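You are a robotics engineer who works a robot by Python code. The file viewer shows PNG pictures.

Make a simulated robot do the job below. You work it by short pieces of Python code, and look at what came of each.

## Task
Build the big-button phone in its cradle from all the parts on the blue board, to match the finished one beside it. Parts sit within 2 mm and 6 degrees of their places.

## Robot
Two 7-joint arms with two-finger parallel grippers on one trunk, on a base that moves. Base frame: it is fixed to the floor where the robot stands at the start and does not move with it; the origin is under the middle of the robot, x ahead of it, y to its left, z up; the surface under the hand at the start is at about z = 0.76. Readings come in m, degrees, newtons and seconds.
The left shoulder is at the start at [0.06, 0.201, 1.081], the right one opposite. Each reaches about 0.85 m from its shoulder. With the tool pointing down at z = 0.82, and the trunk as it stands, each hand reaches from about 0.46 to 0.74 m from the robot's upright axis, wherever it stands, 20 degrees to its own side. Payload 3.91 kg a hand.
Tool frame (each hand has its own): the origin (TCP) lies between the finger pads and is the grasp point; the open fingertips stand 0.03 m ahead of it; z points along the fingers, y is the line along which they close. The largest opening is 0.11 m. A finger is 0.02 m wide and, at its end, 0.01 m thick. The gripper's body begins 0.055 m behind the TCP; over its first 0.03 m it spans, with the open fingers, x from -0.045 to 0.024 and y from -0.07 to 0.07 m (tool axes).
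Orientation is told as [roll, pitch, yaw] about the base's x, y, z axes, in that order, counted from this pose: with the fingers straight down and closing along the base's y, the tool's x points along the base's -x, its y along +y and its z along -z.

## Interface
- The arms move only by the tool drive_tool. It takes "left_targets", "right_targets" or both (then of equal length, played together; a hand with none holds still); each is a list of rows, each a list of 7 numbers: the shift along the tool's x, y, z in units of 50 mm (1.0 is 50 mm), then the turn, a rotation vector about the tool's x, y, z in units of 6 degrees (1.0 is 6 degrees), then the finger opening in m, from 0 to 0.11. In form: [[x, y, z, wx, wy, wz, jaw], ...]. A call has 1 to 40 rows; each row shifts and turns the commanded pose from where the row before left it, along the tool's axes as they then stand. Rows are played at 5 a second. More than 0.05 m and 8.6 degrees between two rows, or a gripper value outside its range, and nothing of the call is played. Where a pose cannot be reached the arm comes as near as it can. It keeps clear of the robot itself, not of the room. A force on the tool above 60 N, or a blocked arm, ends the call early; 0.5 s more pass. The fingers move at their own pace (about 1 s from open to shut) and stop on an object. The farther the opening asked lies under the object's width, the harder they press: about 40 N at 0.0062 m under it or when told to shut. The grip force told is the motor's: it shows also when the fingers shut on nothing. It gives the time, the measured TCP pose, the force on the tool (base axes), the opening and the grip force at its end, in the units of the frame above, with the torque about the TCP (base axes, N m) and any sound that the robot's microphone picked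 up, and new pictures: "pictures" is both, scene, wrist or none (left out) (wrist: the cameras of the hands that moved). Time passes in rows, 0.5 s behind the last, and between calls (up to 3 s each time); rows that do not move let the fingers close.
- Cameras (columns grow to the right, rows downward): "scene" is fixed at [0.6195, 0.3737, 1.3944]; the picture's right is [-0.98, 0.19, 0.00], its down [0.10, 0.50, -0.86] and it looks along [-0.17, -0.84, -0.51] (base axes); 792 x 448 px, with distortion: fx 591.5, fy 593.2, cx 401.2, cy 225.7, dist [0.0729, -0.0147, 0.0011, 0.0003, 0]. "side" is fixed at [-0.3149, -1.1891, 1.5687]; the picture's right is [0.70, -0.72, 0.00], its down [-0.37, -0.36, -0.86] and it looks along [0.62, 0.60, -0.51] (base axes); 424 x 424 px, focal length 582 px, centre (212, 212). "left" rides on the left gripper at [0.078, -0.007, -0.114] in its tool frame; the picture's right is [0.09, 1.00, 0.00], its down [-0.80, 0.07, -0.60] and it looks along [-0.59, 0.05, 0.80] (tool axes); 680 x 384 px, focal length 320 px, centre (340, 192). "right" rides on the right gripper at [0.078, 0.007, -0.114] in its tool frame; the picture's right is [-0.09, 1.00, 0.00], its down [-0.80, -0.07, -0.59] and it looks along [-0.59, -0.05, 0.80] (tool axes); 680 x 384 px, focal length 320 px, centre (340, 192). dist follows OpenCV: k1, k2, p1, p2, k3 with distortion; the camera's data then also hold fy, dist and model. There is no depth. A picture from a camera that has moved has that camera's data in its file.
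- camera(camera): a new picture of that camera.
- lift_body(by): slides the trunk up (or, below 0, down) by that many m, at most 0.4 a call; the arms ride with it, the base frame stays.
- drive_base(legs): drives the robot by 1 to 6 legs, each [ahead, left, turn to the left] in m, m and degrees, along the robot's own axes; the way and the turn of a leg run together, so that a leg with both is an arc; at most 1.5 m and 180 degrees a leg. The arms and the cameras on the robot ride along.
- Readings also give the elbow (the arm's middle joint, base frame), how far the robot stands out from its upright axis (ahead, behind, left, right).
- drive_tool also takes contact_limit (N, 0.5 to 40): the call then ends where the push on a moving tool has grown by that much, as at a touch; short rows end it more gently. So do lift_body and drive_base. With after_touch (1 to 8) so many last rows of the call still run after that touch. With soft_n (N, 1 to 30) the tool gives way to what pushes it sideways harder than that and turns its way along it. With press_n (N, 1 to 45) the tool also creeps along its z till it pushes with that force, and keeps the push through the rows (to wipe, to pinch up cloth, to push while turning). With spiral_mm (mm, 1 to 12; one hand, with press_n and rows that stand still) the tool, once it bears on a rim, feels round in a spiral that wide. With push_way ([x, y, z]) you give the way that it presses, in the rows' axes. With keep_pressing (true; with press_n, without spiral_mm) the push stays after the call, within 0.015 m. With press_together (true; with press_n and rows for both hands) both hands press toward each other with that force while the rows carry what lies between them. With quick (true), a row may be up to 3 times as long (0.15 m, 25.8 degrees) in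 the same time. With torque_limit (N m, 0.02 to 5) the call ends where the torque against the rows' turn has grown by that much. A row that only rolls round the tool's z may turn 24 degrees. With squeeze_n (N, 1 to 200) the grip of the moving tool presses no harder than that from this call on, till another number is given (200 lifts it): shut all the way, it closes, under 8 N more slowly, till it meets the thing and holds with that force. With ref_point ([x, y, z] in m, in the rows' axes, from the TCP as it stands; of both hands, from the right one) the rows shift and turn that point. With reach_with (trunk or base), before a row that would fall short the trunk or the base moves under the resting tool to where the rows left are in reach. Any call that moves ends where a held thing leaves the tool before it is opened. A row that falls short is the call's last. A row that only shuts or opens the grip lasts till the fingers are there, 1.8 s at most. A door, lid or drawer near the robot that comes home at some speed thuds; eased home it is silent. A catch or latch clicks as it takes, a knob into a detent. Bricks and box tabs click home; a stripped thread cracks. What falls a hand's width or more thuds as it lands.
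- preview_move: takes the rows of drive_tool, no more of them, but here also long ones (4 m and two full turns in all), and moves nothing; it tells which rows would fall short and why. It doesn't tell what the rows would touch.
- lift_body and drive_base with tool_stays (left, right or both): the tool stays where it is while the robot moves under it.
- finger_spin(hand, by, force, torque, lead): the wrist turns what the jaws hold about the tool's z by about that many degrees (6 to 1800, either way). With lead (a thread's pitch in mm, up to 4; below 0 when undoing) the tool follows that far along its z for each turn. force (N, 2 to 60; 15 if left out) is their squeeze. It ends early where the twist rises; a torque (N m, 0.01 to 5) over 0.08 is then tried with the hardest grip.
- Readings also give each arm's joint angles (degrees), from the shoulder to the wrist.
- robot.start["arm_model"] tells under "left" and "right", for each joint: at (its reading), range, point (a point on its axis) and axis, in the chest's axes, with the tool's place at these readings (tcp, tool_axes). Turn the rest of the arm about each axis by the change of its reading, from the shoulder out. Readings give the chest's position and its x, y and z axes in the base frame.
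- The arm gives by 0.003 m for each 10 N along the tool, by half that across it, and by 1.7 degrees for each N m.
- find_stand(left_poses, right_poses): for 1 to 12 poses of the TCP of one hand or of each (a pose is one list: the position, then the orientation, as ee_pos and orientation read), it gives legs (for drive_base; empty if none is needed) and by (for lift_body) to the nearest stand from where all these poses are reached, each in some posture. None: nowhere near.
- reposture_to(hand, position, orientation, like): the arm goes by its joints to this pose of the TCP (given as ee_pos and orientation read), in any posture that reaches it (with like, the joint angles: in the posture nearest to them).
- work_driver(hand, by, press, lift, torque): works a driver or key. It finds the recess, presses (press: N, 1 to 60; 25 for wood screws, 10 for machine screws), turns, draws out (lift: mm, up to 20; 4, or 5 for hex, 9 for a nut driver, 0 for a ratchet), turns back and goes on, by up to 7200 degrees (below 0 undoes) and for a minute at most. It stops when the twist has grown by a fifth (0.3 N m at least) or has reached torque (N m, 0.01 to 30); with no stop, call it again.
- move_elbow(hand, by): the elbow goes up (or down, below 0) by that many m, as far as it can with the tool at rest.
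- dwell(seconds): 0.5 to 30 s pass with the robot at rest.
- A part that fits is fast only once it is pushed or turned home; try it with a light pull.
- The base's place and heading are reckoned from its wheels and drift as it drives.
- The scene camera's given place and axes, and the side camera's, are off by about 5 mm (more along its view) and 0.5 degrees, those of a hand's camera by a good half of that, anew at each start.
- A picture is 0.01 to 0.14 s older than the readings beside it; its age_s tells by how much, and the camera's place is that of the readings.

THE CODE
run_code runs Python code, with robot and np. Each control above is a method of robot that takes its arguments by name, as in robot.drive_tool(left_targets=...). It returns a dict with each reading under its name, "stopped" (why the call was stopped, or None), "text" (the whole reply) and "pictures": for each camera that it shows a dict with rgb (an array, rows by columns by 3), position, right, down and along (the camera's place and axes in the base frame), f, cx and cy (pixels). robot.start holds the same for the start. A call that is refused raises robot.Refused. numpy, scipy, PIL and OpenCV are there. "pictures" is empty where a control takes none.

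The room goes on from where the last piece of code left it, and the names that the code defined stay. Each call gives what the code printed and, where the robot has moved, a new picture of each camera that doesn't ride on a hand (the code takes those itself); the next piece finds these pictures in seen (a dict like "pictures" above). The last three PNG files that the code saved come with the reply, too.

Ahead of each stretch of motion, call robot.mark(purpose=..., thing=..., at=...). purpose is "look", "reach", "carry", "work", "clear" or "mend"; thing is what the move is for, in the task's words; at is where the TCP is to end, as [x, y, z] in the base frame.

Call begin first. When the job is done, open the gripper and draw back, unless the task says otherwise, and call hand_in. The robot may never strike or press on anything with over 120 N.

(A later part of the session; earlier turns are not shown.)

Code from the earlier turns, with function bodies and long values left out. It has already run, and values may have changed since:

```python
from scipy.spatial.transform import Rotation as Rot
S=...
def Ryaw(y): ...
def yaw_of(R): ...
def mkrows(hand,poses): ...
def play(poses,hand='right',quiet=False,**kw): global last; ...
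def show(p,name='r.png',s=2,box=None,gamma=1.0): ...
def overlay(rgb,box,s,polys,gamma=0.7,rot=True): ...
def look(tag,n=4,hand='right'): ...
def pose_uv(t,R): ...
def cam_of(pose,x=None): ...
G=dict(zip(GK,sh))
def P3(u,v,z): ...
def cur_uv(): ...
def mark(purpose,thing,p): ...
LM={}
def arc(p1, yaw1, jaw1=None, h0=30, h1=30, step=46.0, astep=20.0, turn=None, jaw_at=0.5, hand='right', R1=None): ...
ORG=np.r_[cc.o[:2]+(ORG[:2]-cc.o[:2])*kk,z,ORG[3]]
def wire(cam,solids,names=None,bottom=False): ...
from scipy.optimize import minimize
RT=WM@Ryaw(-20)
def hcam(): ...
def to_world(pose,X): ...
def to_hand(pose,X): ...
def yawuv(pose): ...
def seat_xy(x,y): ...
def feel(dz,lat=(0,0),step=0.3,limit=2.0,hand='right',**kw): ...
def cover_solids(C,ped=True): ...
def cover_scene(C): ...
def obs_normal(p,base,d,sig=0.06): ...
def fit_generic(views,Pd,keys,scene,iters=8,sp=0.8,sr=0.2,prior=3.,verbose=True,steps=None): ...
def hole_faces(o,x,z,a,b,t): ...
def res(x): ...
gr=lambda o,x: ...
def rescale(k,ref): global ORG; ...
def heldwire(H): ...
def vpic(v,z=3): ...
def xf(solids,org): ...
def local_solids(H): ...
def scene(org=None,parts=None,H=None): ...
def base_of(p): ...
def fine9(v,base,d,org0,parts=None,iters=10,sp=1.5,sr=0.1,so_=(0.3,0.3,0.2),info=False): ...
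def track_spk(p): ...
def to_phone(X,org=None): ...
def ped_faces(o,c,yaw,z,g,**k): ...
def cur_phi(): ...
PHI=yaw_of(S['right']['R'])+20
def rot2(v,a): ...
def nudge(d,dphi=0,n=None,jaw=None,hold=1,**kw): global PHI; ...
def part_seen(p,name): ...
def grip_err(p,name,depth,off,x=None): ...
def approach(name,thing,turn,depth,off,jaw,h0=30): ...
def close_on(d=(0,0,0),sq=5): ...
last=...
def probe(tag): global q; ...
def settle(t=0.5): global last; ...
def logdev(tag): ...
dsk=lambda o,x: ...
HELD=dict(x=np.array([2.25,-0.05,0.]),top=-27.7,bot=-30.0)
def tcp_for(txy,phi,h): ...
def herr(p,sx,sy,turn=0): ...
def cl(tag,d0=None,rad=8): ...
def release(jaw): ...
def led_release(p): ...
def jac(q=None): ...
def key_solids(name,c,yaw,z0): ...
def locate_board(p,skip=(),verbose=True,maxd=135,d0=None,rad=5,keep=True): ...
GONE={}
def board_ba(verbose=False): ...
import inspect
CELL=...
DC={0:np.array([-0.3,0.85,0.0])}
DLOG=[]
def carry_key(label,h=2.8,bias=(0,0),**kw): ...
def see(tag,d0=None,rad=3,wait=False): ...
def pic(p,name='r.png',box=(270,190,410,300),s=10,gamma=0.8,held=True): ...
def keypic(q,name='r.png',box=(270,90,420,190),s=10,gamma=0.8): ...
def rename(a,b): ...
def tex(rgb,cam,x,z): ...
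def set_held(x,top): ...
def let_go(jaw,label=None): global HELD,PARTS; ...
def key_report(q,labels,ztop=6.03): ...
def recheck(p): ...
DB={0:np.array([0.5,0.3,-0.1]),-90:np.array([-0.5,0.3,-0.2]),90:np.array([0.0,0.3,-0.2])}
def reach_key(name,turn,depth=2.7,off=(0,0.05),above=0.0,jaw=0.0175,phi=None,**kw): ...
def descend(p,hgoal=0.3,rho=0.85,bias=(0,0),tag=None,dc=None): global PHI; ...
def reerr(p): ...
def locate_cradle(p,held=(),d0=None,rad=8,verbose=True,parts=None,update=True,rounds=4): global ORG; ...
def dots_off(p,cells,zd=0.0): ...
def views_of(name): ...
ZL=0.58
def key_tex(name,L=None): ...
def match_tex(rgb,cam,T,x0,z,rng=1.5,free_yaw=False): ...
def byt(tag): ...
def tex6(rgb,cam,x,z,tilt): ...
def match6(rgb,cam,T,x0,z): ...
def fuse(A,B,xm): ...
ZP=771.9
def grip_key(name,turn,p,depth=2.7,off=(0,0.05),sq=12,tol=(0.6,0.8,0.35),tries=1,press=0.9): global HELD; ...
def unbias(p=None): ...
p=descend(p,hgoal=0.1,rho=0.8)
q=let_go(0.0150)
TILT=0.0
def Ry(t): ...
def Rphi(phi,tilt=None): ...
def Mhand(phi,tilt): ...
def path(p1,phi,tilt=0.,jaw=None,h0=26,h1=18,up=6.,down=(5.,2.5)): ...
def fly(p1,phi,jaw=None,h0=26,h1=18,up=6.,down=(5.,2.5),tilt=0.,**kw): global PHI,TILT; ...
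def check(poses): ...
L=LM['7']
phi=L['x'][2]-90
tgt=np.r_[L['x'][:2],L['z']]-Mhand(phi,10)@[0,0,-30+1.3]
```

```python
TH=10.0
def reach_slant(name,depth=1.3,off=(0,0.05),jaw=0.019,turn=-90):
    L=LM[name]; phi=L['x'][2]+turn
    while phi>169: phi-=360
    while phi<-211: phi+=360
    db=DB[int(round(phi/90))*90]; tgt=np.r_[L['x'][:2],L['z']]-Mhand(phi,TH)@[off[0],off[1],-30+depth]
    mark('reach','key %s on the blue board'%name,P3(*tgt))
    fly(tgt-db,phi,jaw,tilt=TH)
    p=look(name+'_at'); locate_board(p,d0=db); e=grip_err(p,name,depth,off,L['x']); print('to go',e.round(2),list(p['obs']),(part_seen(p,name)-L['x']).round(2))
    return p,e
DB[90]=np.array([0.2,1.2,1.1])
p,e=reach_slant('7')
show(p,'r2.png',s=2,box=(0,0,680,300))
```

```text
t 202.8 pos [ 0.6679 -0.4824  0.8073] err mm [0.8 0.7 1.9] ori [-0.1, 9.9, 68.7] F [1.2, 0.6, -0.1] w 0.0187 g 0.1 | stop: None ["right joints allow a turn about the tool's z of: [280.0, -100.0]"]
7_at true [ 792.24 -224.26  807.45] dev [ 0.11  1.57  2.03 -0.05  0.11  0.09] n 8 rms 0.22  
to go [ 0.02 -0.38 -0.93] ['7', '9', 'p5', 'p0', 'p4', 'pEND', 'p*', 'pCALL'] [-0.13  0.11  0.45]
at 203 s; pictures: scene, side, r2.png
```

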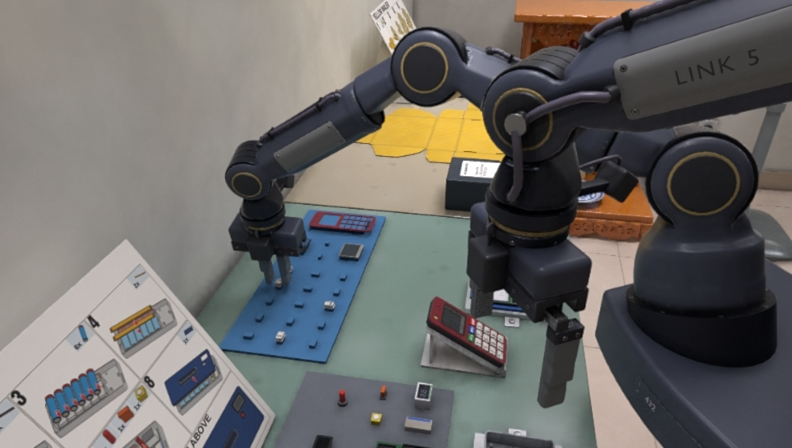

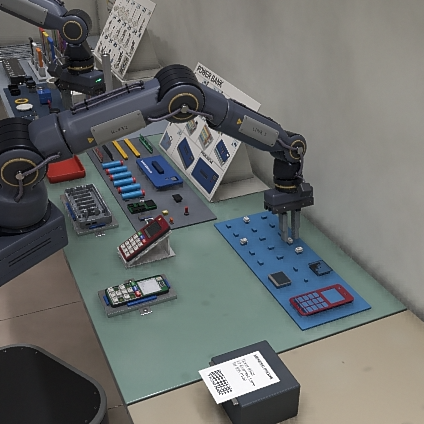

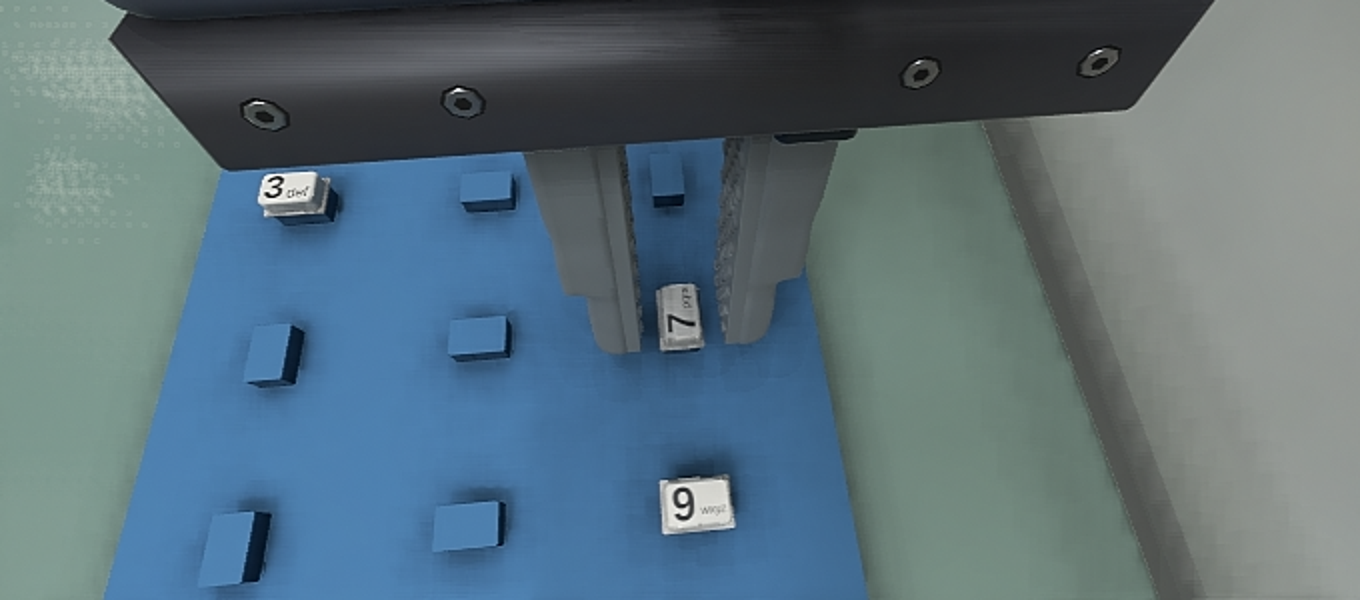

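```python
def match_slant(rgb,T,c,pitch=None,ky=90,rng=1.8):
    pt=-TH if pitch is None else pitch; o=Ry(pt)@[0,0,ZL]; cam=hcam()
    sc=lambda x,y,a,b=0:float((tex6(rgb,cam,[x+o[0],y,ky],c[2]+o[2],(b,a))*T).sum())
    best=max((sc(c[0]+a,c[1]+b,pt),a,b) for a in np.arange(-rng,rng+.01,0.3) for b in (-0.6,-0.3,0,0.3,0.6))
    s0=np.array([c[0]+best[1],c[1]+best[2]]); o1=minimize(lambda v:-sc(v[0],v[1],pt),s0,method='Nelder-Mead',options=dict(xatol=0.004,fatol=1e-6,initial_simplex=np.vstack([s0,s0+0.15*np.eye(2)])))
    s0=np.r_[o1.x,0,0]; o2=minimize(lambda v:-sc(v[0],v[1],pt+15*v[2],15*v[3]),s0,method='Nelder-Mead',options=dict(xatol=0.004,fatol=1e-6,initial_simplex=np.vstack([s0,s0+0.15*np.eye(4)])))
    return np.r_[o1.x,c[2]],-o1.fun,(pt+15*o2.x[2],15*o2.x[3])
def set_slant(c,pitch=None):
    HELD['c']=np.array(c,float); HELD['pitch']=-TH if pitch is None else pitch; HELD['x']=np.array([c[0],c[1],90.]); HELD['top']=c[2]; HELD['bot']=c[2]-G['h']
    HELD['solids']=[solid(place(rect(12,18.5),[c[0]+0.3,c[1]],90),c[2]-7.2,c[2]+1.5,'cap',(),90)]
def slant_pts(local): return HELD['c']+np.asarray(local,float)@Ry(HELD['pitch']).T
def slantwire():
    out=[]
    for (a,b,r_,z),col in (((14.4,9.5,1.5,0.1),(255,255,0)),((15.8,11.1,0,-5.1),(0,255,0)),((15.8,11.1,0,-6.35),(0,255,255))):
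        P=rect(a,b,r_) if r_ else rect(a,b); P=np.vstack([P,P[:1]]); out.append((hcam().proj(slant_pts(np.c_[P,np.full(len(P),z)])),col))
    return out
def grip_slant(name,p,depth=1.3,off=(0,0.05),tol=(1.5,0.9,0.35),tries=1,sq=12):
    global HELD
    board_ba(); L=LM[name]
    for k in range(tries):
        e=grip_err(p,name,depth,off,L['x']); eh=rot2(e[:2],-PHI)
        if abs(eh[0])<tol[0] and abs(eh[1])<tol[1] and abs(e[2])<tol[2]: break
        db=DB[int(round(PHI/90))*90]; nudge(e+0.2*(p['d'][:3]-db),n=2,hold=0,quiet=True)
        d0=p['d']; p=look(name+'_at2'); locate_board(p,d0=d0,rad=3); print('   to go',grip_err(p,name,depth,off,L['x']).round(2))
    T,_=key_tex(name); X=np.r_[L['x'][:2],L['z']]; A=to_hand(p['pose'],X)
    if abs(30+A[2]-depth)>0.6: print('not closing',A); return p
    close_on((0,0,0),sq=sq)
    q=look(name+'_held'); locate_board(q,skip=(name,),d0=p['d'],rad=2); B=to_hand(q['pose'],X)
    c,cc,ang=match_slant(q['rgb'],T,[B[0],0,B[2]]); k=(78+B[0])/(114-B[2]); z=max(B[2],fuse(A,B,c[0])[1])
    print('in hand: before',A.round(2),'after',B.round(2),'label',c.round(2),'ncc %.2f'%cc,'pitch, roll',np.round(ang,1),'-> x %.2f depth %.2f'%(c[0]-k*(z-B[2]),30+z))
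    HELD=dict(name=name,turn=-90,img=q,T=T); set_slant([c[0]-k*(z-B[2]),0.5*c[1],z])
    GONE[name]=LM.pop(name); LM['p'+name]=dict(kind='ped',x=np.r_[L['x'][:2],np.round((L['x'][2]+1.3)/90)*90-1.3],z=ZP,n=0)
    return q
print(rect(14.4,9.5).round(1))
q=grip_slant('7',p,depth=1.35)
overlay(q['rgb'],(300,100,390,165),14,slantwire(),0.7).save('r2.png')
```

```text
[[ 7.2  4.8]
 [-7.2  4.8]
 [-7.2 -4.8]
 [ 7.2 -4.8]]
7_at2 true [ 791.37 -224.53  806.94] dev [-0.75  1.61  2.29 -0.06  0.1   0.12] n 7 rms 0.20  
   to go [ 0.87 -0.11 -0.47]
t 205.0 pos [ 0.6665 -0.4825  0.8072] err mm [-0.5  0.9  2.5] ori [0.2, 9.8, 68.7] F [0.9, 0.7, 0.2] w 0.0084 g 22.3 | stop: None ["right joints allow a turn about the tool's z of: [280.0, -100.0]"]
7_held true [ 791.31 -224.44  806.54] dev [-0.8   1.7   1.89 -0.23  0.02  0.28] n 6 rms 0.33  
in hand: before [ -0.    -0.82 -29.13] after [ -0.17  -1.01 -28.74] label [  0.51   0.06 -28.74] ncc 0.98 pitch, roll [-10.3   1.4] -> x 0.45 depth 1.36
at 205 s; pictures: scene, side, r2.png
```

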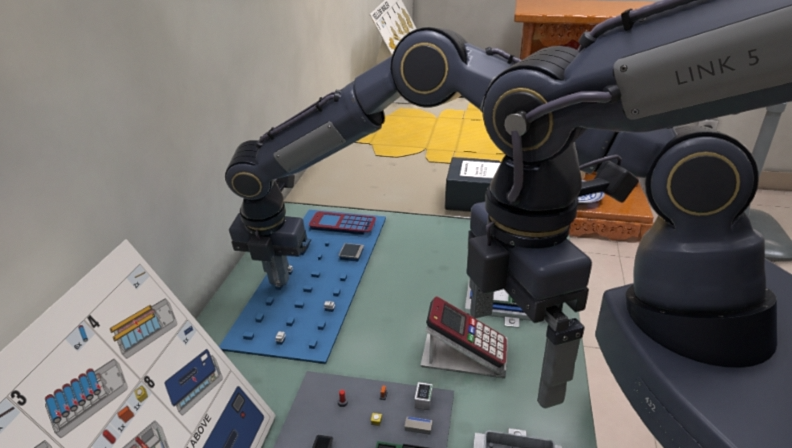

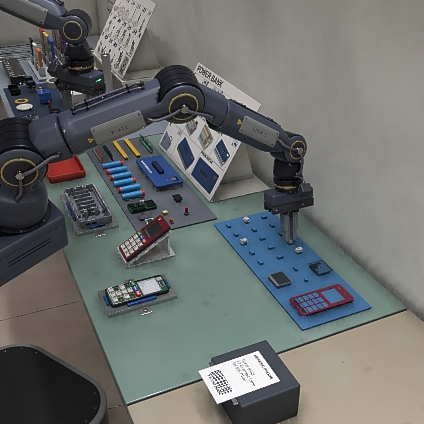

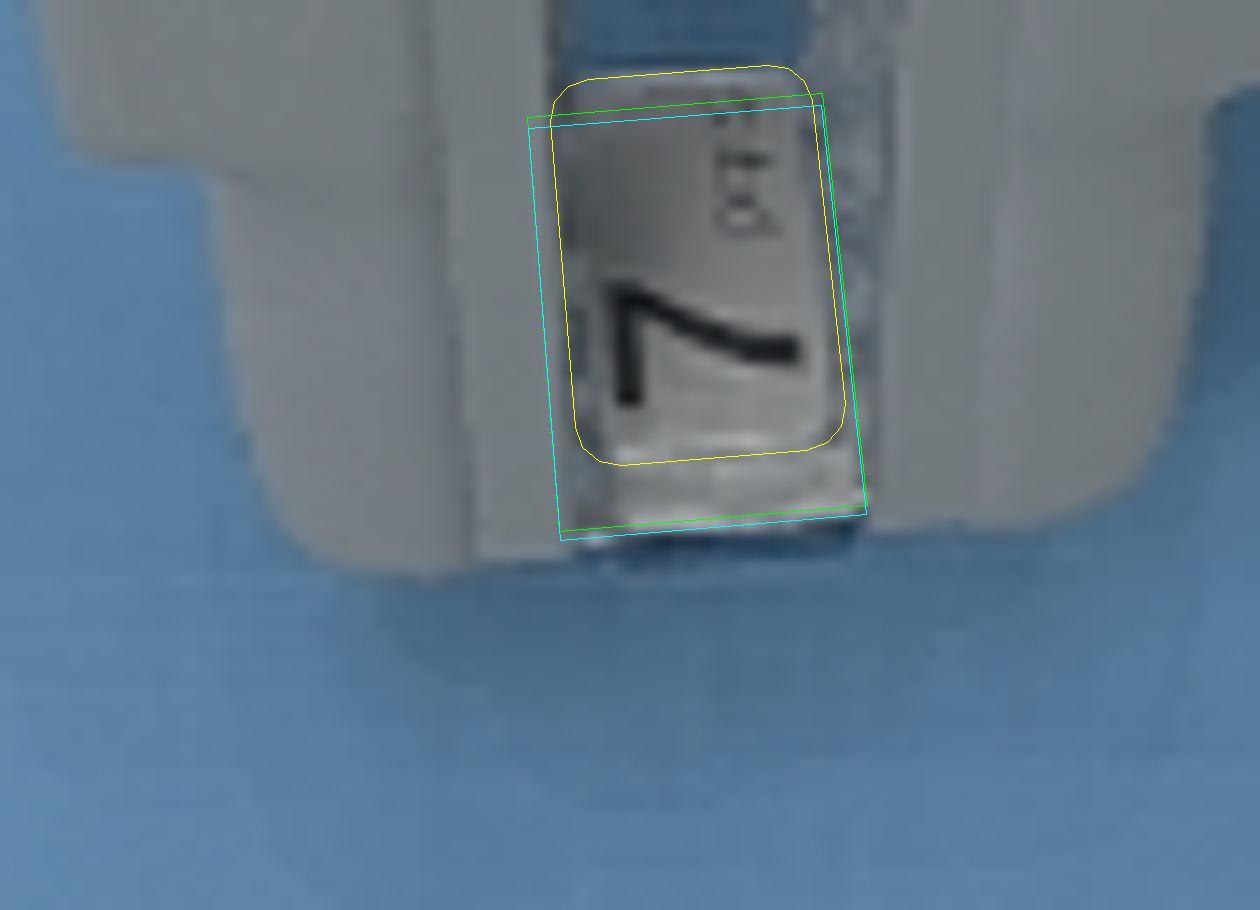

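```python
ZF=-0.17; ZREST=36.3
def low_target(label,inset=0.0): sx,sy=CELL[label]; return seat_xy(sx,sy+7.9-inset)
def slant_err(p):
    P=to_world(p['pose'],slant_pts([-7.9,0,-6.35])); t=low_target(HELD['label'])
    p['err']=np.r_[t-P[:2],P[2]-ORG[2]-ZF,(ORG[3]-(yawuv(p['pose'])+90)+180)%360-180]; p['tip']=p['pose'][0][2]-ORG[2]-ZREST
    print('   low edge to go (u,v), height, dyaw',p['err'].round(2),'tips over keys %.2f'%p['tip'])
def see_s(tag,d0,rad=3,upd=True):
    p=look(tag); locate_cradle(p,HELD['solids'],d0,rad=rad); DLOG.append((tag,PHI,cur_uv(),p['d'].copy()))
    c,cc,ang=match_slant(p['rgb'],HELD['T'],HELD['c'],HELD['pitch'],rng=0.9); print('   label',c.round(2),'ncc %.2f'%cc,'pitch, roll',np.round(ang,1))
    if upd and cc>0.85: set_slant([c[0],0.5*c[1],c[2]],HELD['pitch'])
    slant_err(p); return p
def carry_slant(label,tip=2.6):
    HELD['label']=label; phi=ORG[3]-90; dc=DC[-90]
    set_slant(HELD['c']-[-0.2,0,0.35]); lp=slant_pts([-7.9,0,-6.35]); t=np.r_[low_target(label,0.45)-rot2(lp[:2],phi),ORG[2]+ZREST]
    mark('carry','key %s to its cell in the phone'%label,P3(*t))
    s=S['right']; play([(s['p']+[0,0,0.005],s['R'],s['jaw'])],quiet=True)
    q=look(label+'_up'); c,cc,ang=match_slant(q['rgb'],HELD['T'],HELD['c'],rng=0.9); print('lifted: label',c.round(2),'ncc %.2f'%cc,np.round(ang,1),last['right_width'])
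    if cc<0.85 or abs(ang[0]+TH)>4 or abs(c[0]-HELD['c'][0])>0.6: show(q,'r.png',s=10,box=(300,100,390,175)); raise RuntimeError('key moved')
    fly(t+[0,0,tip]-dc,phi,up=0,h0=30)
    return see_s(label+'_pre',dc,rad=6)
def pic_s(p,name='r.png',box=(280,90,410,180),s=10,gamma=0.6):
    cam=cam_of(p['pose']); so=[x for x in scene(p['org'],p['parts']) if x['name'] in('grid',)]
    overlay(p['rgb'],box,s,wire(cam,so,None,False)+slantwire(),gamma).save(name)
DC[-90]=np.array([-1.1,1.7,1.5])
p=carry_slant('7'); pic_s(p)
```

```text
lifted: label [  0.65   0.05 -28.99] ncc 0.96 [-9.7  1.8] 0.0084
t 212.0 pos [ 0.2466 -0.3402  0.8183] err mm [-0.9  2.1  3.2] ori [0.0, 0.2, -111.5] F [0.2, 0.8, 0.4] w 0.0084 g 22.1 | stop: None ["right joints allow a turn about the tool's z of: [200.0, -310.0]"]
7_pre true [ 348.27 -234.82  816.59] dev [-1.33  2.2   1.51 -0.12 -0.17 -0.02] phone [ 0.14 -0.57 -0.16] ncc 0.74 cost 0.58 1
   label [  0.6    0.03 -28.99] ncc 0.98 pitch, roll [-10.8  -0.3]
   low edge to go (u,v), height, dyaw [ 0.42 -0.95  2.48  0.18] tips over keys 2.61
at 212 s; pictures: scene, side, r.png
```

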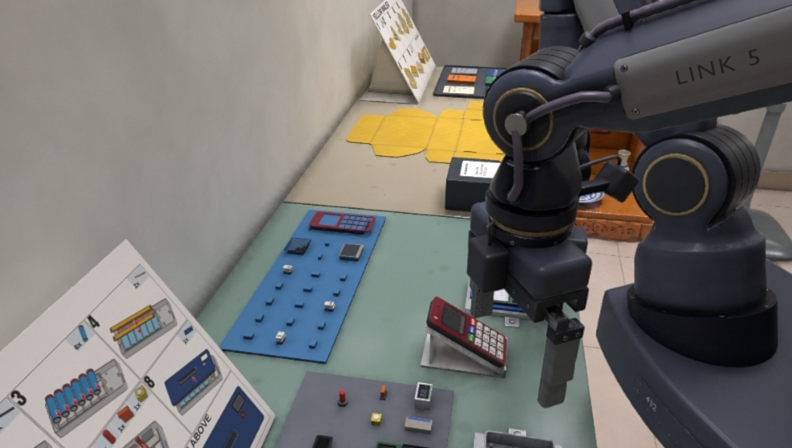

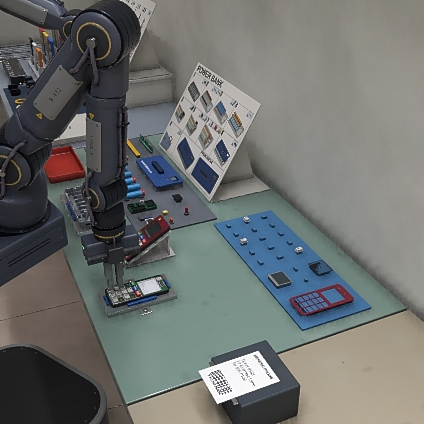

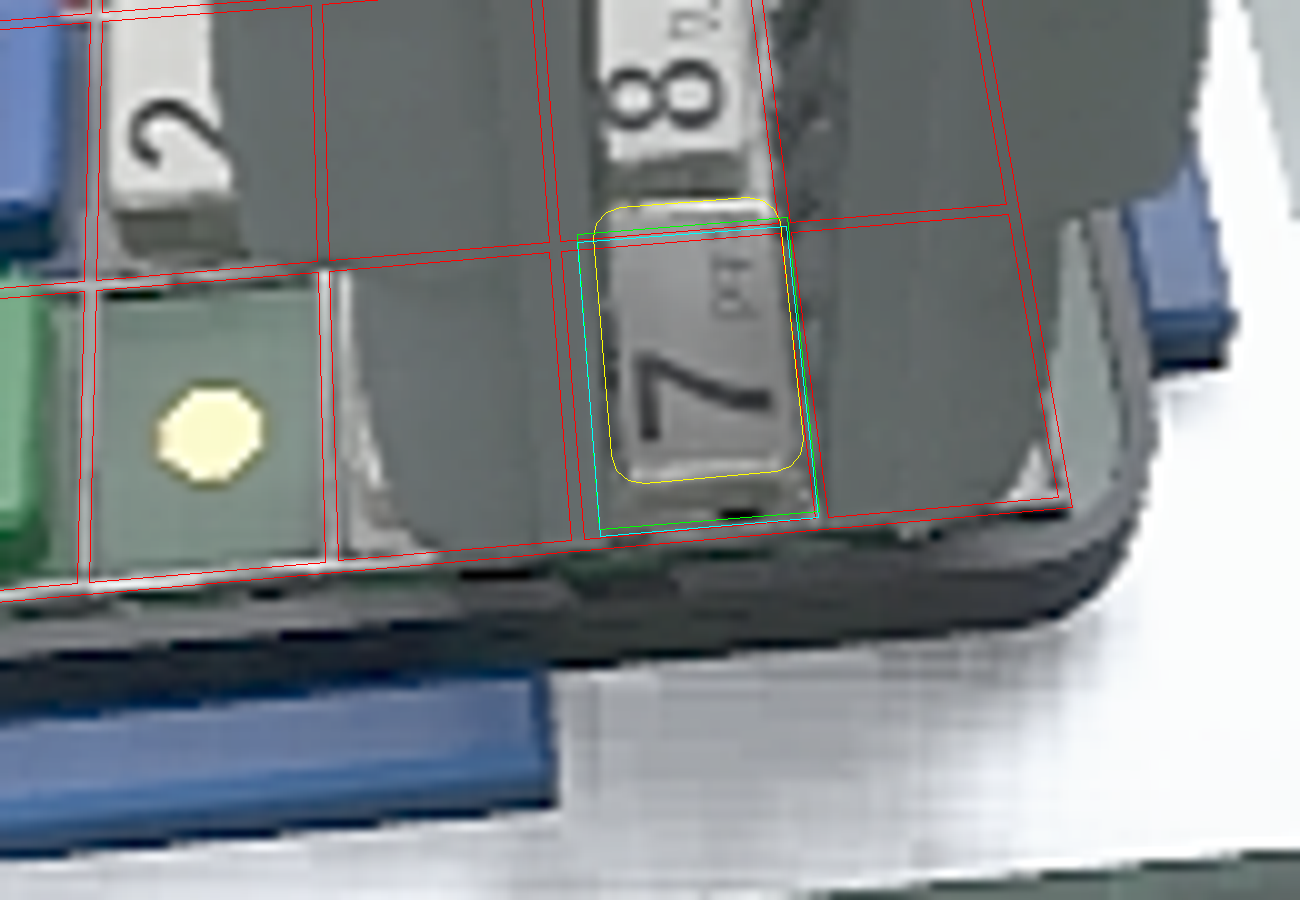

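```python
def descend_s(p,inset=0.5,hgoal=0.35,rho=0.85):
    global PHI
    dc=DC[-90]; e=p['err']; k=(1-rho)*(p['d'][:3]-dc)
    lat=e[:2]+k[:2]+rot2((inset,0),PHI); dz=max(hgoal-e[2],0.1-p['tip'])+k[2]; c=cur_uv(); s=S['right']
    if abs(e[3])>0.4: PHI+=0.7*e[3]
    R=Rphi(PHI); z1=min(0,2.4-e[2])
    play([(P3(*x),R,s['jaw']) for x in [c+np.r_[0.8*lat,z1],c+np.r_[0.95*lat,(z1+dz)/2],c+np.r_[lat,dz]]])
    return see_s(HELD['label']+'_dn',p['d'])
p=descend_s(p); pic_s(p)
```

```text
t 213.0 pos [ 0.2458 -0.3404  0.8158] err mm [-1.5  3.3  2.8] ori [0.0, 0.2, -111.5] F [0.4, -0.9, -0.4] w 0.0084 g 22.0 | stop: None ["right joints allow a turn about the tool's z of: [200.0, -310.0]"]
7_dn true [ 348.52 -236.39  814.39] dev [-1.46  2.01  1.43 -0.18 -0.01 -0.02] phone [ 0.19 -0.63 -0.13] ncc 0.84 cost 0.61 1
   label [  0.6    0.03 -28.99] ncc 0.98 pitch, roll [-10.6   0. ]
   low edge to go (u,v), height, dyaw [0.23 0.58 0.27 0.18] tips over keys 0.41
at 213 s; pictures: scene, side, r.png
```

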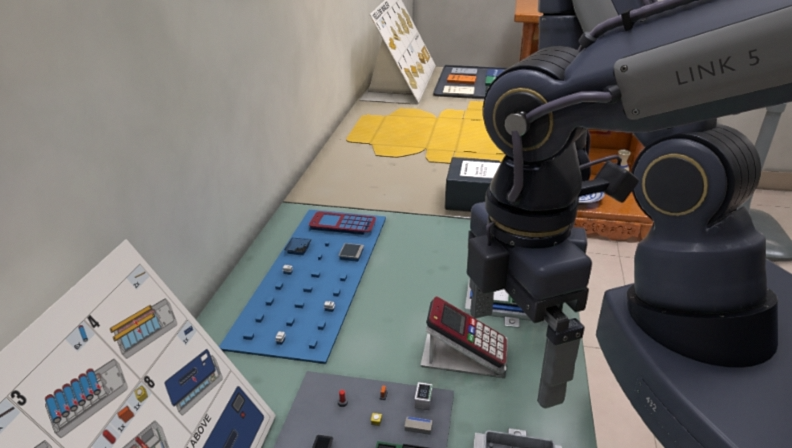

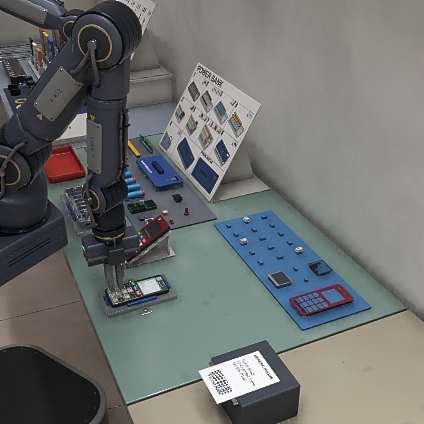

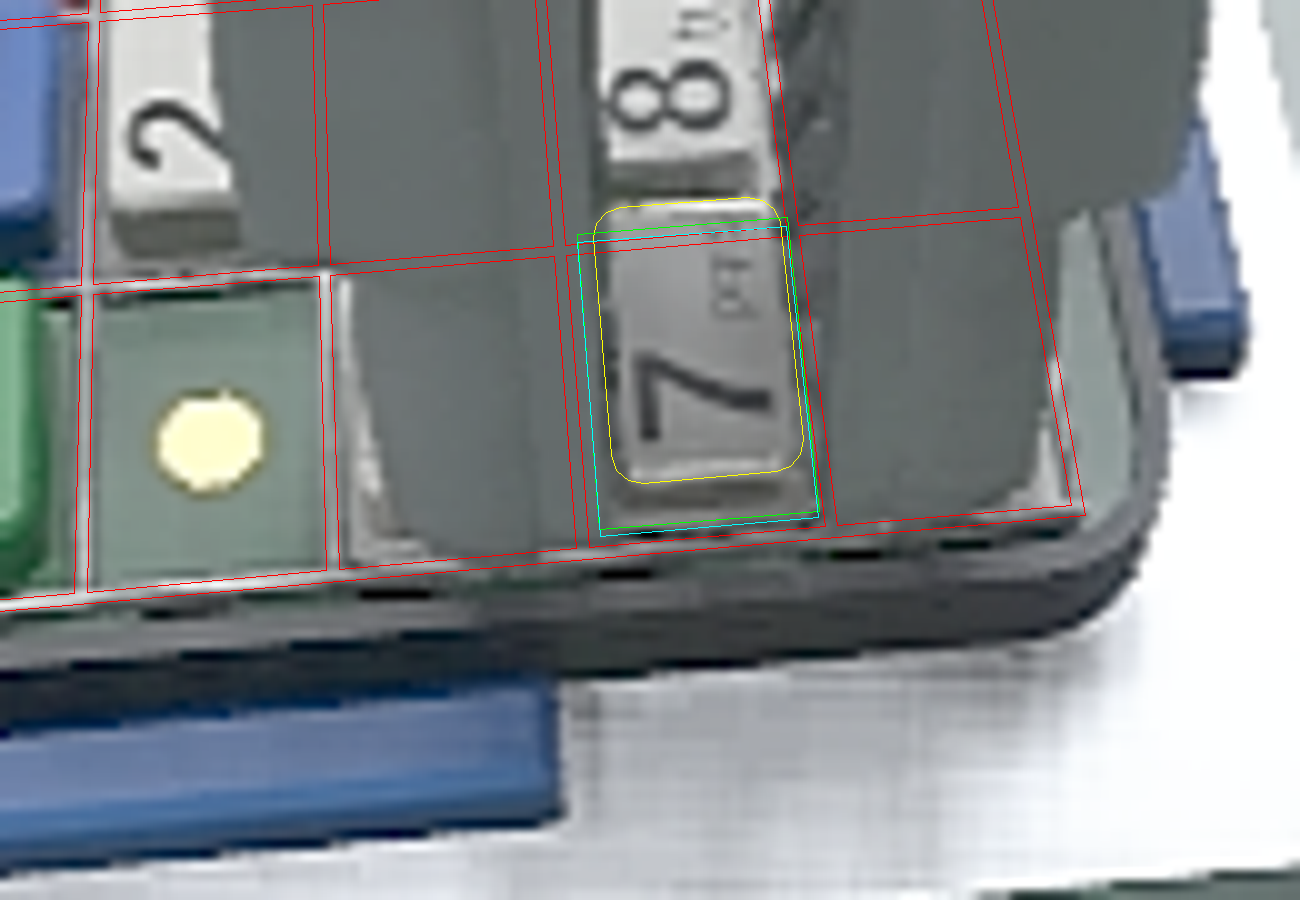

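```python
r=nudge((0.15,0.8,-0.45),n=2,hold=0)
p=see_s('7_dn2',p['d']); pic_s(p)
```

```text
t 213.5 pos [ 0.246  -0.34    0.8161] err mm [-1.8  3.   3.6] ori [0.0, 0.2, -111.5] F [0.0, 1.4, 0.2] w 0.0084 g 22.2 | stop: None ["right joints allow a turn about the tool's z of: [200.0, -310.0]"]
7_dn2 true [ 348.53 -235.92  814.6 ] dev [-1.6   1.68  2.09 -0.2  -0.04 -0.01] phone [ 0.2  -0.65 -0.11] ncc 0.82 cost 0.59 0
   label [  0.6    0.03 -28.99] ncc 0.98 pitch, roll [-10.6   0. ]
   low edge to go (u,v), height, dyaw [0.2  0.12 0.47 0.21] tips over keys 0.61
at 214 s; pictures: scene, side, r.png
```

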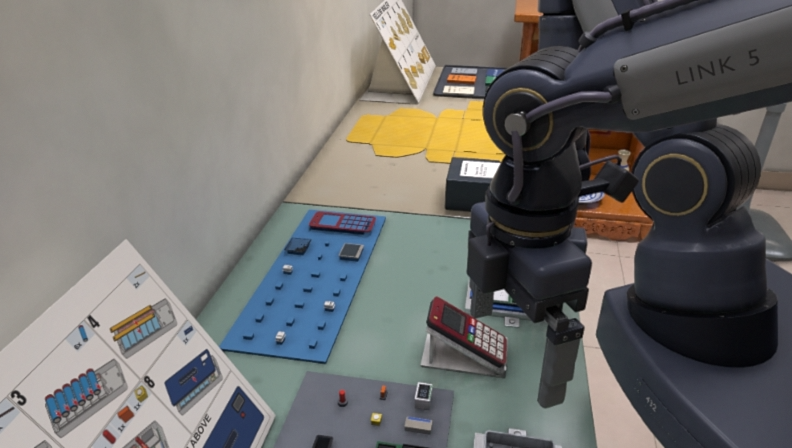

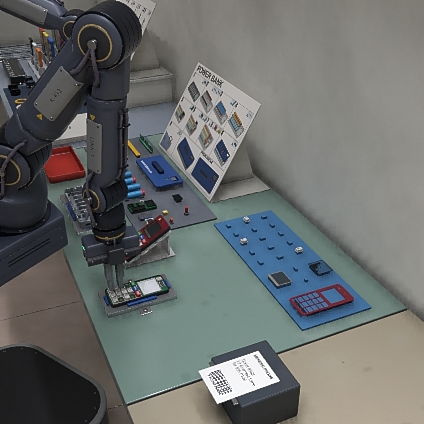

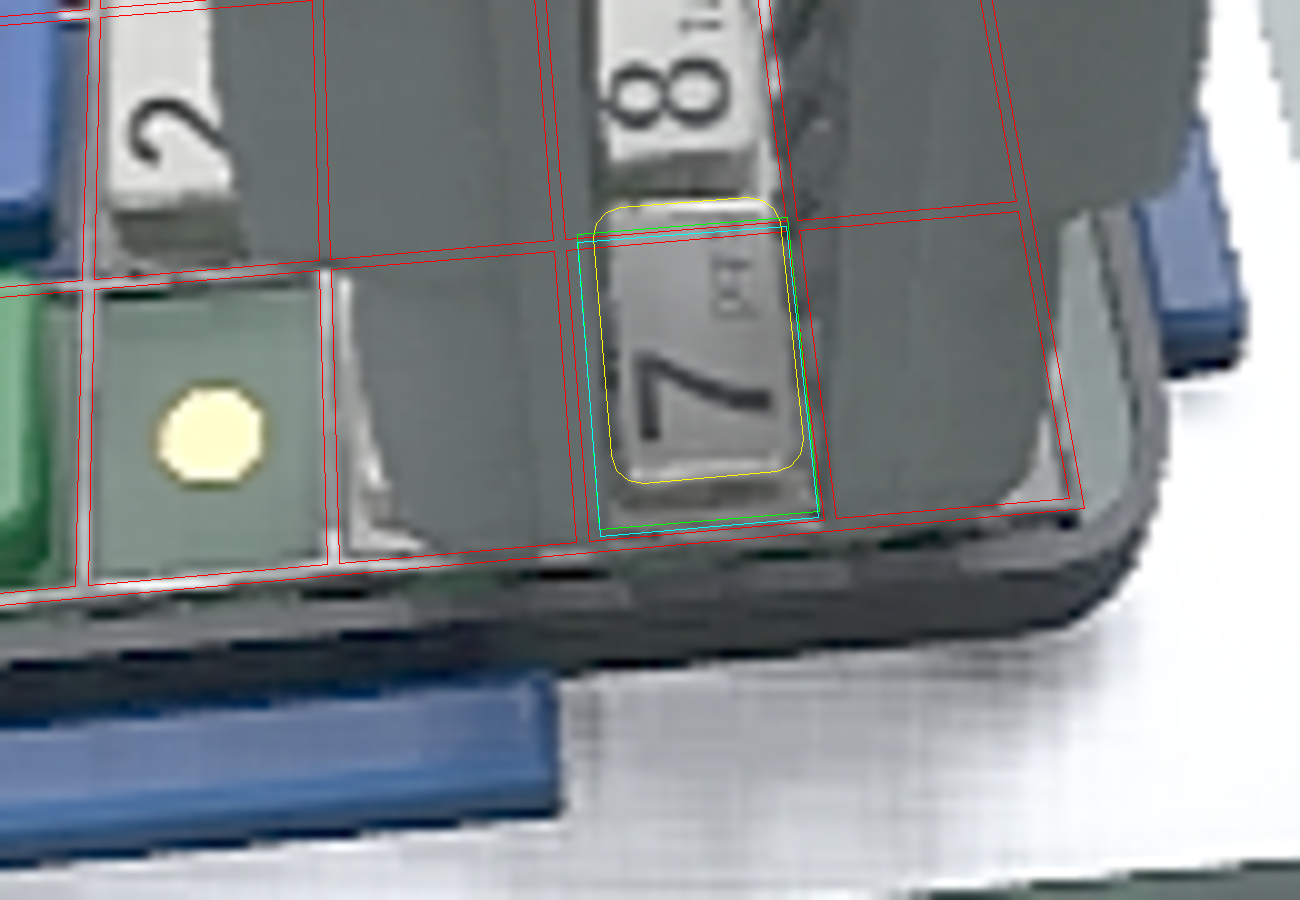

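```python
r=nudge((0.15,0.35,-0.8),n=1,hold=0)
p=see_s('7_dn3',p['d'])
```

```text
t 213.9 pos [ 0.2476 -0.34    0.8164] err mm [-0.4  2.7  4.7] ori [0.0, 0.2, -111.5] F [-1.3, -1.0, 2.9] w 0.0084 g 21.9 | stop: None ["right joints allow a turn about the tool's z of: [200.0, -310.0]"]
7_dn3 true [ 349.08 -235.34  814.63] dev [-1.21  1.9   2.93 -0.15 -0.12  0.06] phone [ 0.48 -0.12 -0.36] ncc 0.79 cost 0.59 1
   label [  0.62   0.01 -28.99] ncc 0.98 pitch, roll [-10.1   0.1]
   low edge to go (u,v), height, dyaw [ 0.09  0.14  0.51 -0.01] tips over keys 0.65
at 214 s; pictures: scene, side
```

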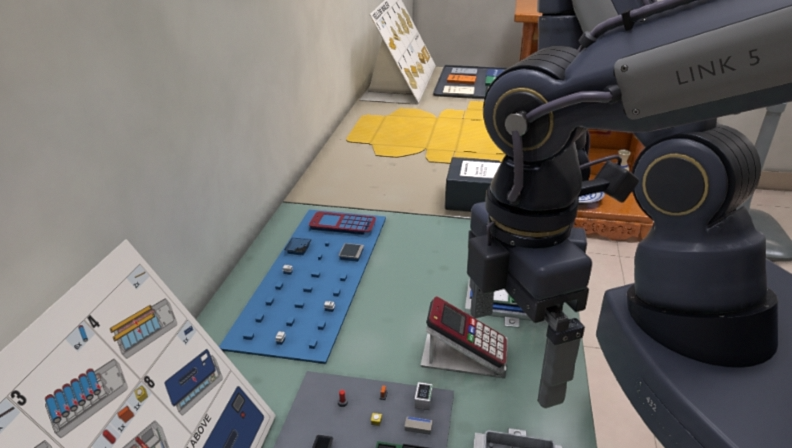

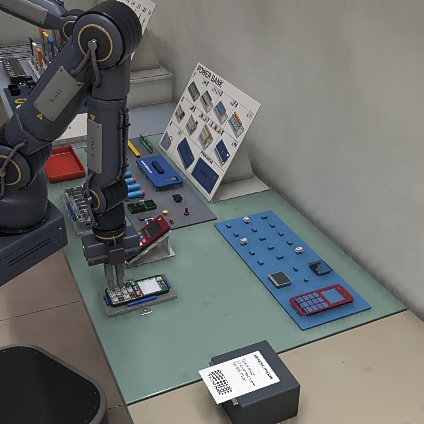

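```python
r=nudge((0.0,0.5,0.7),n=1,hold=0)
p=see_s('7_dn4',p['d']); pic_s(p,box=(300,100,390,160),s=14)
```

```text
t 214.4 pos [ 0.2478 -0.34    0.8168] err mm [-0.4  2.3  4.4] ori [0.0, 0.1, -111.5] F [-0.3, -0.7, 1.1] w 0.0084 g 22.1 | stop: None ["right joints allow a turn about the tool's z of: [200.0, -310.0]"]
7_dn4 true [ 349.23 -235.25  814.83] dev [-1.05  1.49  2.42 -0.14 -0.09  0.05] phone [ 0.48 -0.09 -0.37] ncc 0.84 cost 0.60 0
   label [  0.62   0.01 -28.99] ncc 0.98 pitch, roll [-10.8  -0.2]
   low edge to go (u,v), height, dyaw [-0.05  0.1   0.7  -0.05] tips over keys 0.84
at 214 s; pictures: scene, side, r.png
```

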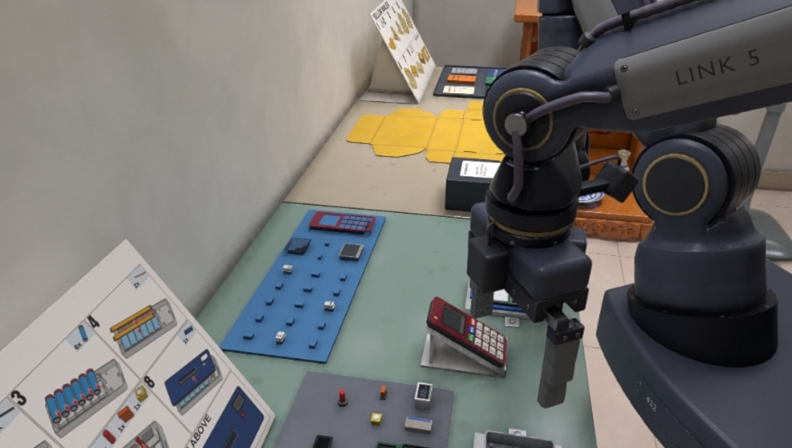

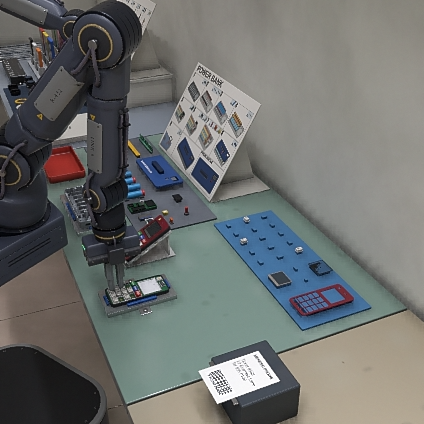

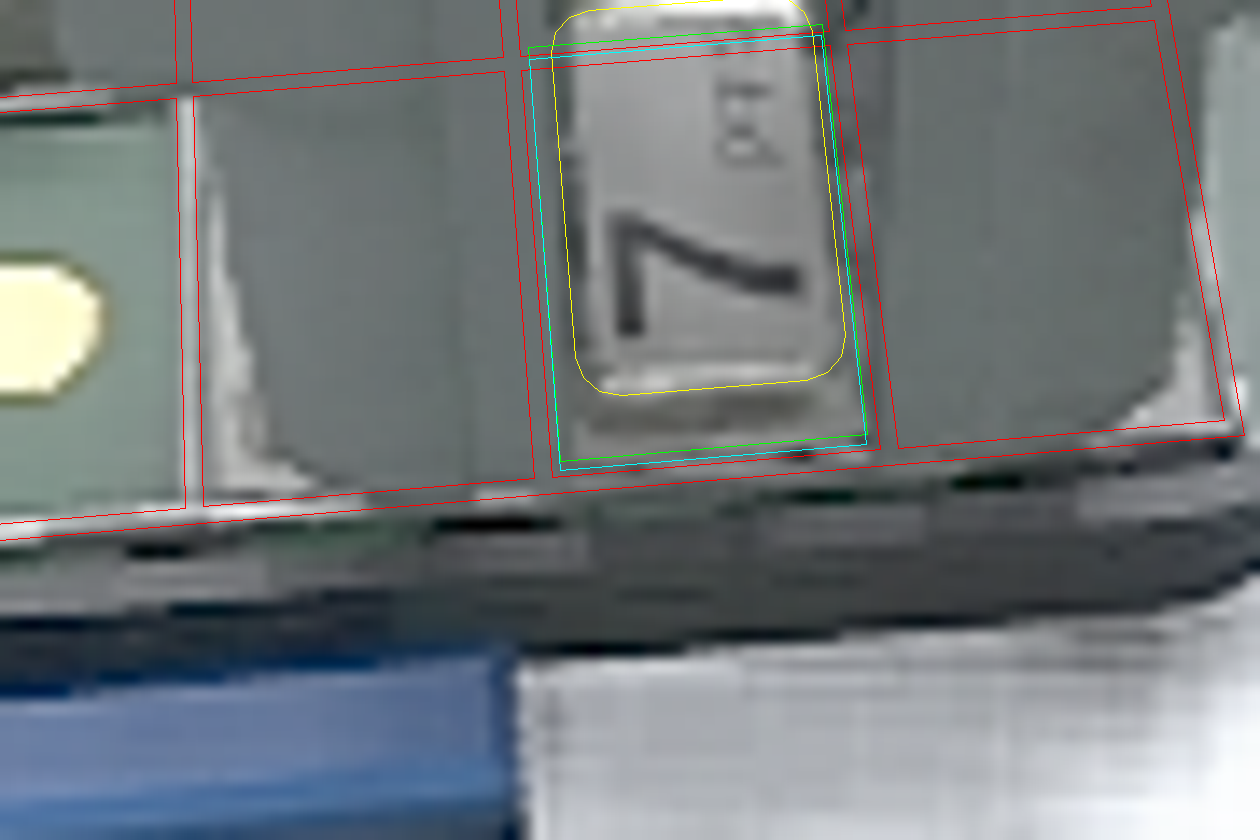

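```python
r=nudge((0.0,0.6,0.0),n=1,hold=0)
p=see_s('7_dn5',p['d']); pic_s(p,box=(300,100,390,160),s=14)
```

```text
t 214.6 pos [ 0.2478 -0.3399  0.8168] err mm [-0.6  1.8  4.4] ori [0.0, 0.1, -111.5] F [-0.9, -1.6, 0.5] w 0.0084 g 22.2 | stop: None ["right joints allow a turn about the tool's z of: [200.0, -310.0]"]
7_dn5 true [ 349.22 -235.18  814.92] dev [-1.07  0.96  2.51 -0.14 -0.12  0.07] phone [ 0.49 -0.09 -0.36] ncc 0.84 cost 0.59 0
   label [  0.62   0.01 -28.99] ncc 0.98 pitch, roll [-10.   0.]
   low edge to go (u,v), height, dyaw [-0.05  0.04  0.79 -0.06] tips over keys 0.93
at 215 s; pictures: scene, side, r.png
```

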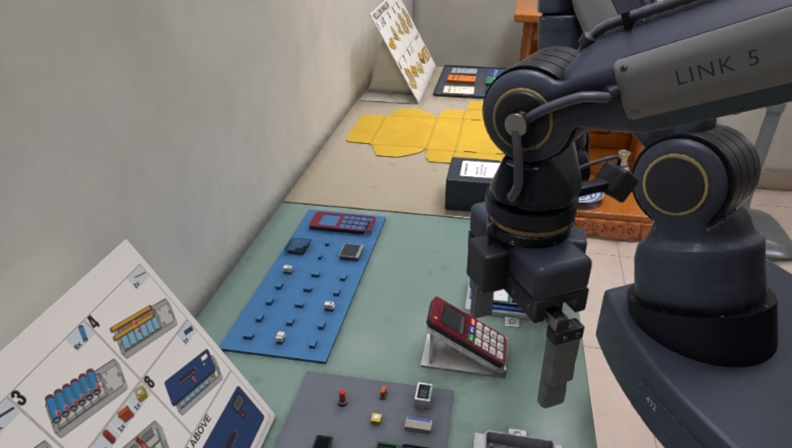

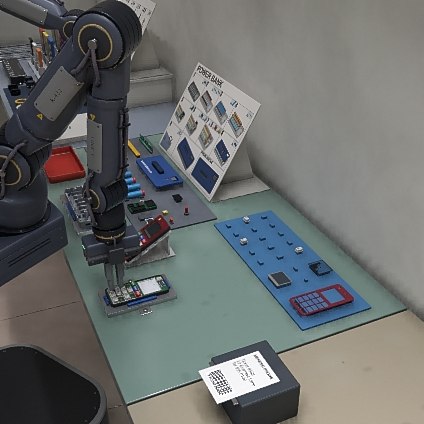

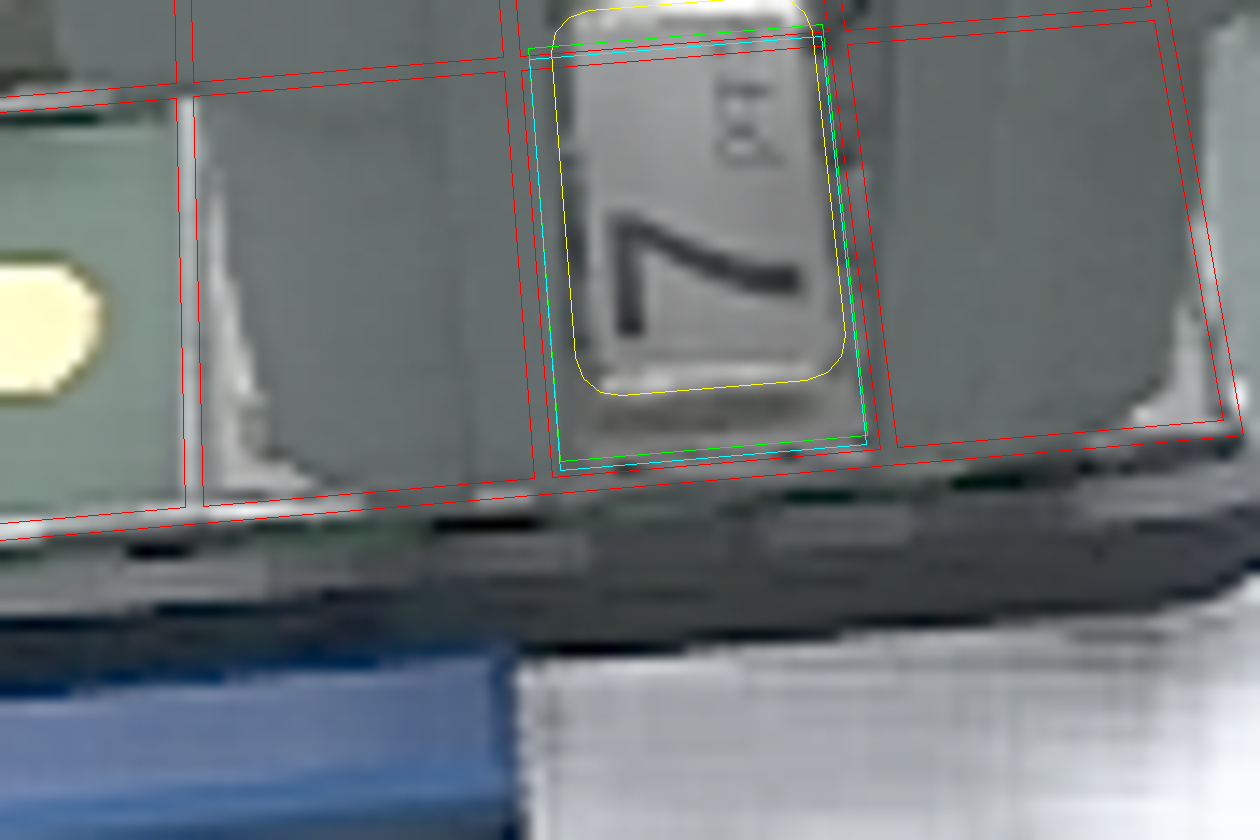

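```python
q=let_go(0.0165); key_report(q,['8'])
keypic(q,'r.png',box=(280,90,410,180),s=12); show(q,'r2.png',s=12,box=(280,90,410,180),gamma=0.7)
```

```text
t 215.2 pos [ 0.2473 -0.3394  0.8149] err mm [-1.1  2.3  2.5] ori [0.0, 0.1, -111.5] F [0.0, 0.5, -0.3] w 0.0166 g 0.0 | stop: None ["right joints allow a turn about the tool's z of: [200.0, -310.0]"]
7_rel true [ 348.99 -234.46  814.18] dev [-1.29  1.68  1.77 -0.2  -0.02  0.07] phone [ 0.39 -0.16 -0.35] ncc 0.83 cost 0.60 1
   key 7 off [-0.04 -0.27] yaw 0.2 ncc 0.98
   key 8 off [-0.28  0.01] yaw -0.1 ncc 0.95
at 215 s; pictures: scene, side, r.png, r2.png
```

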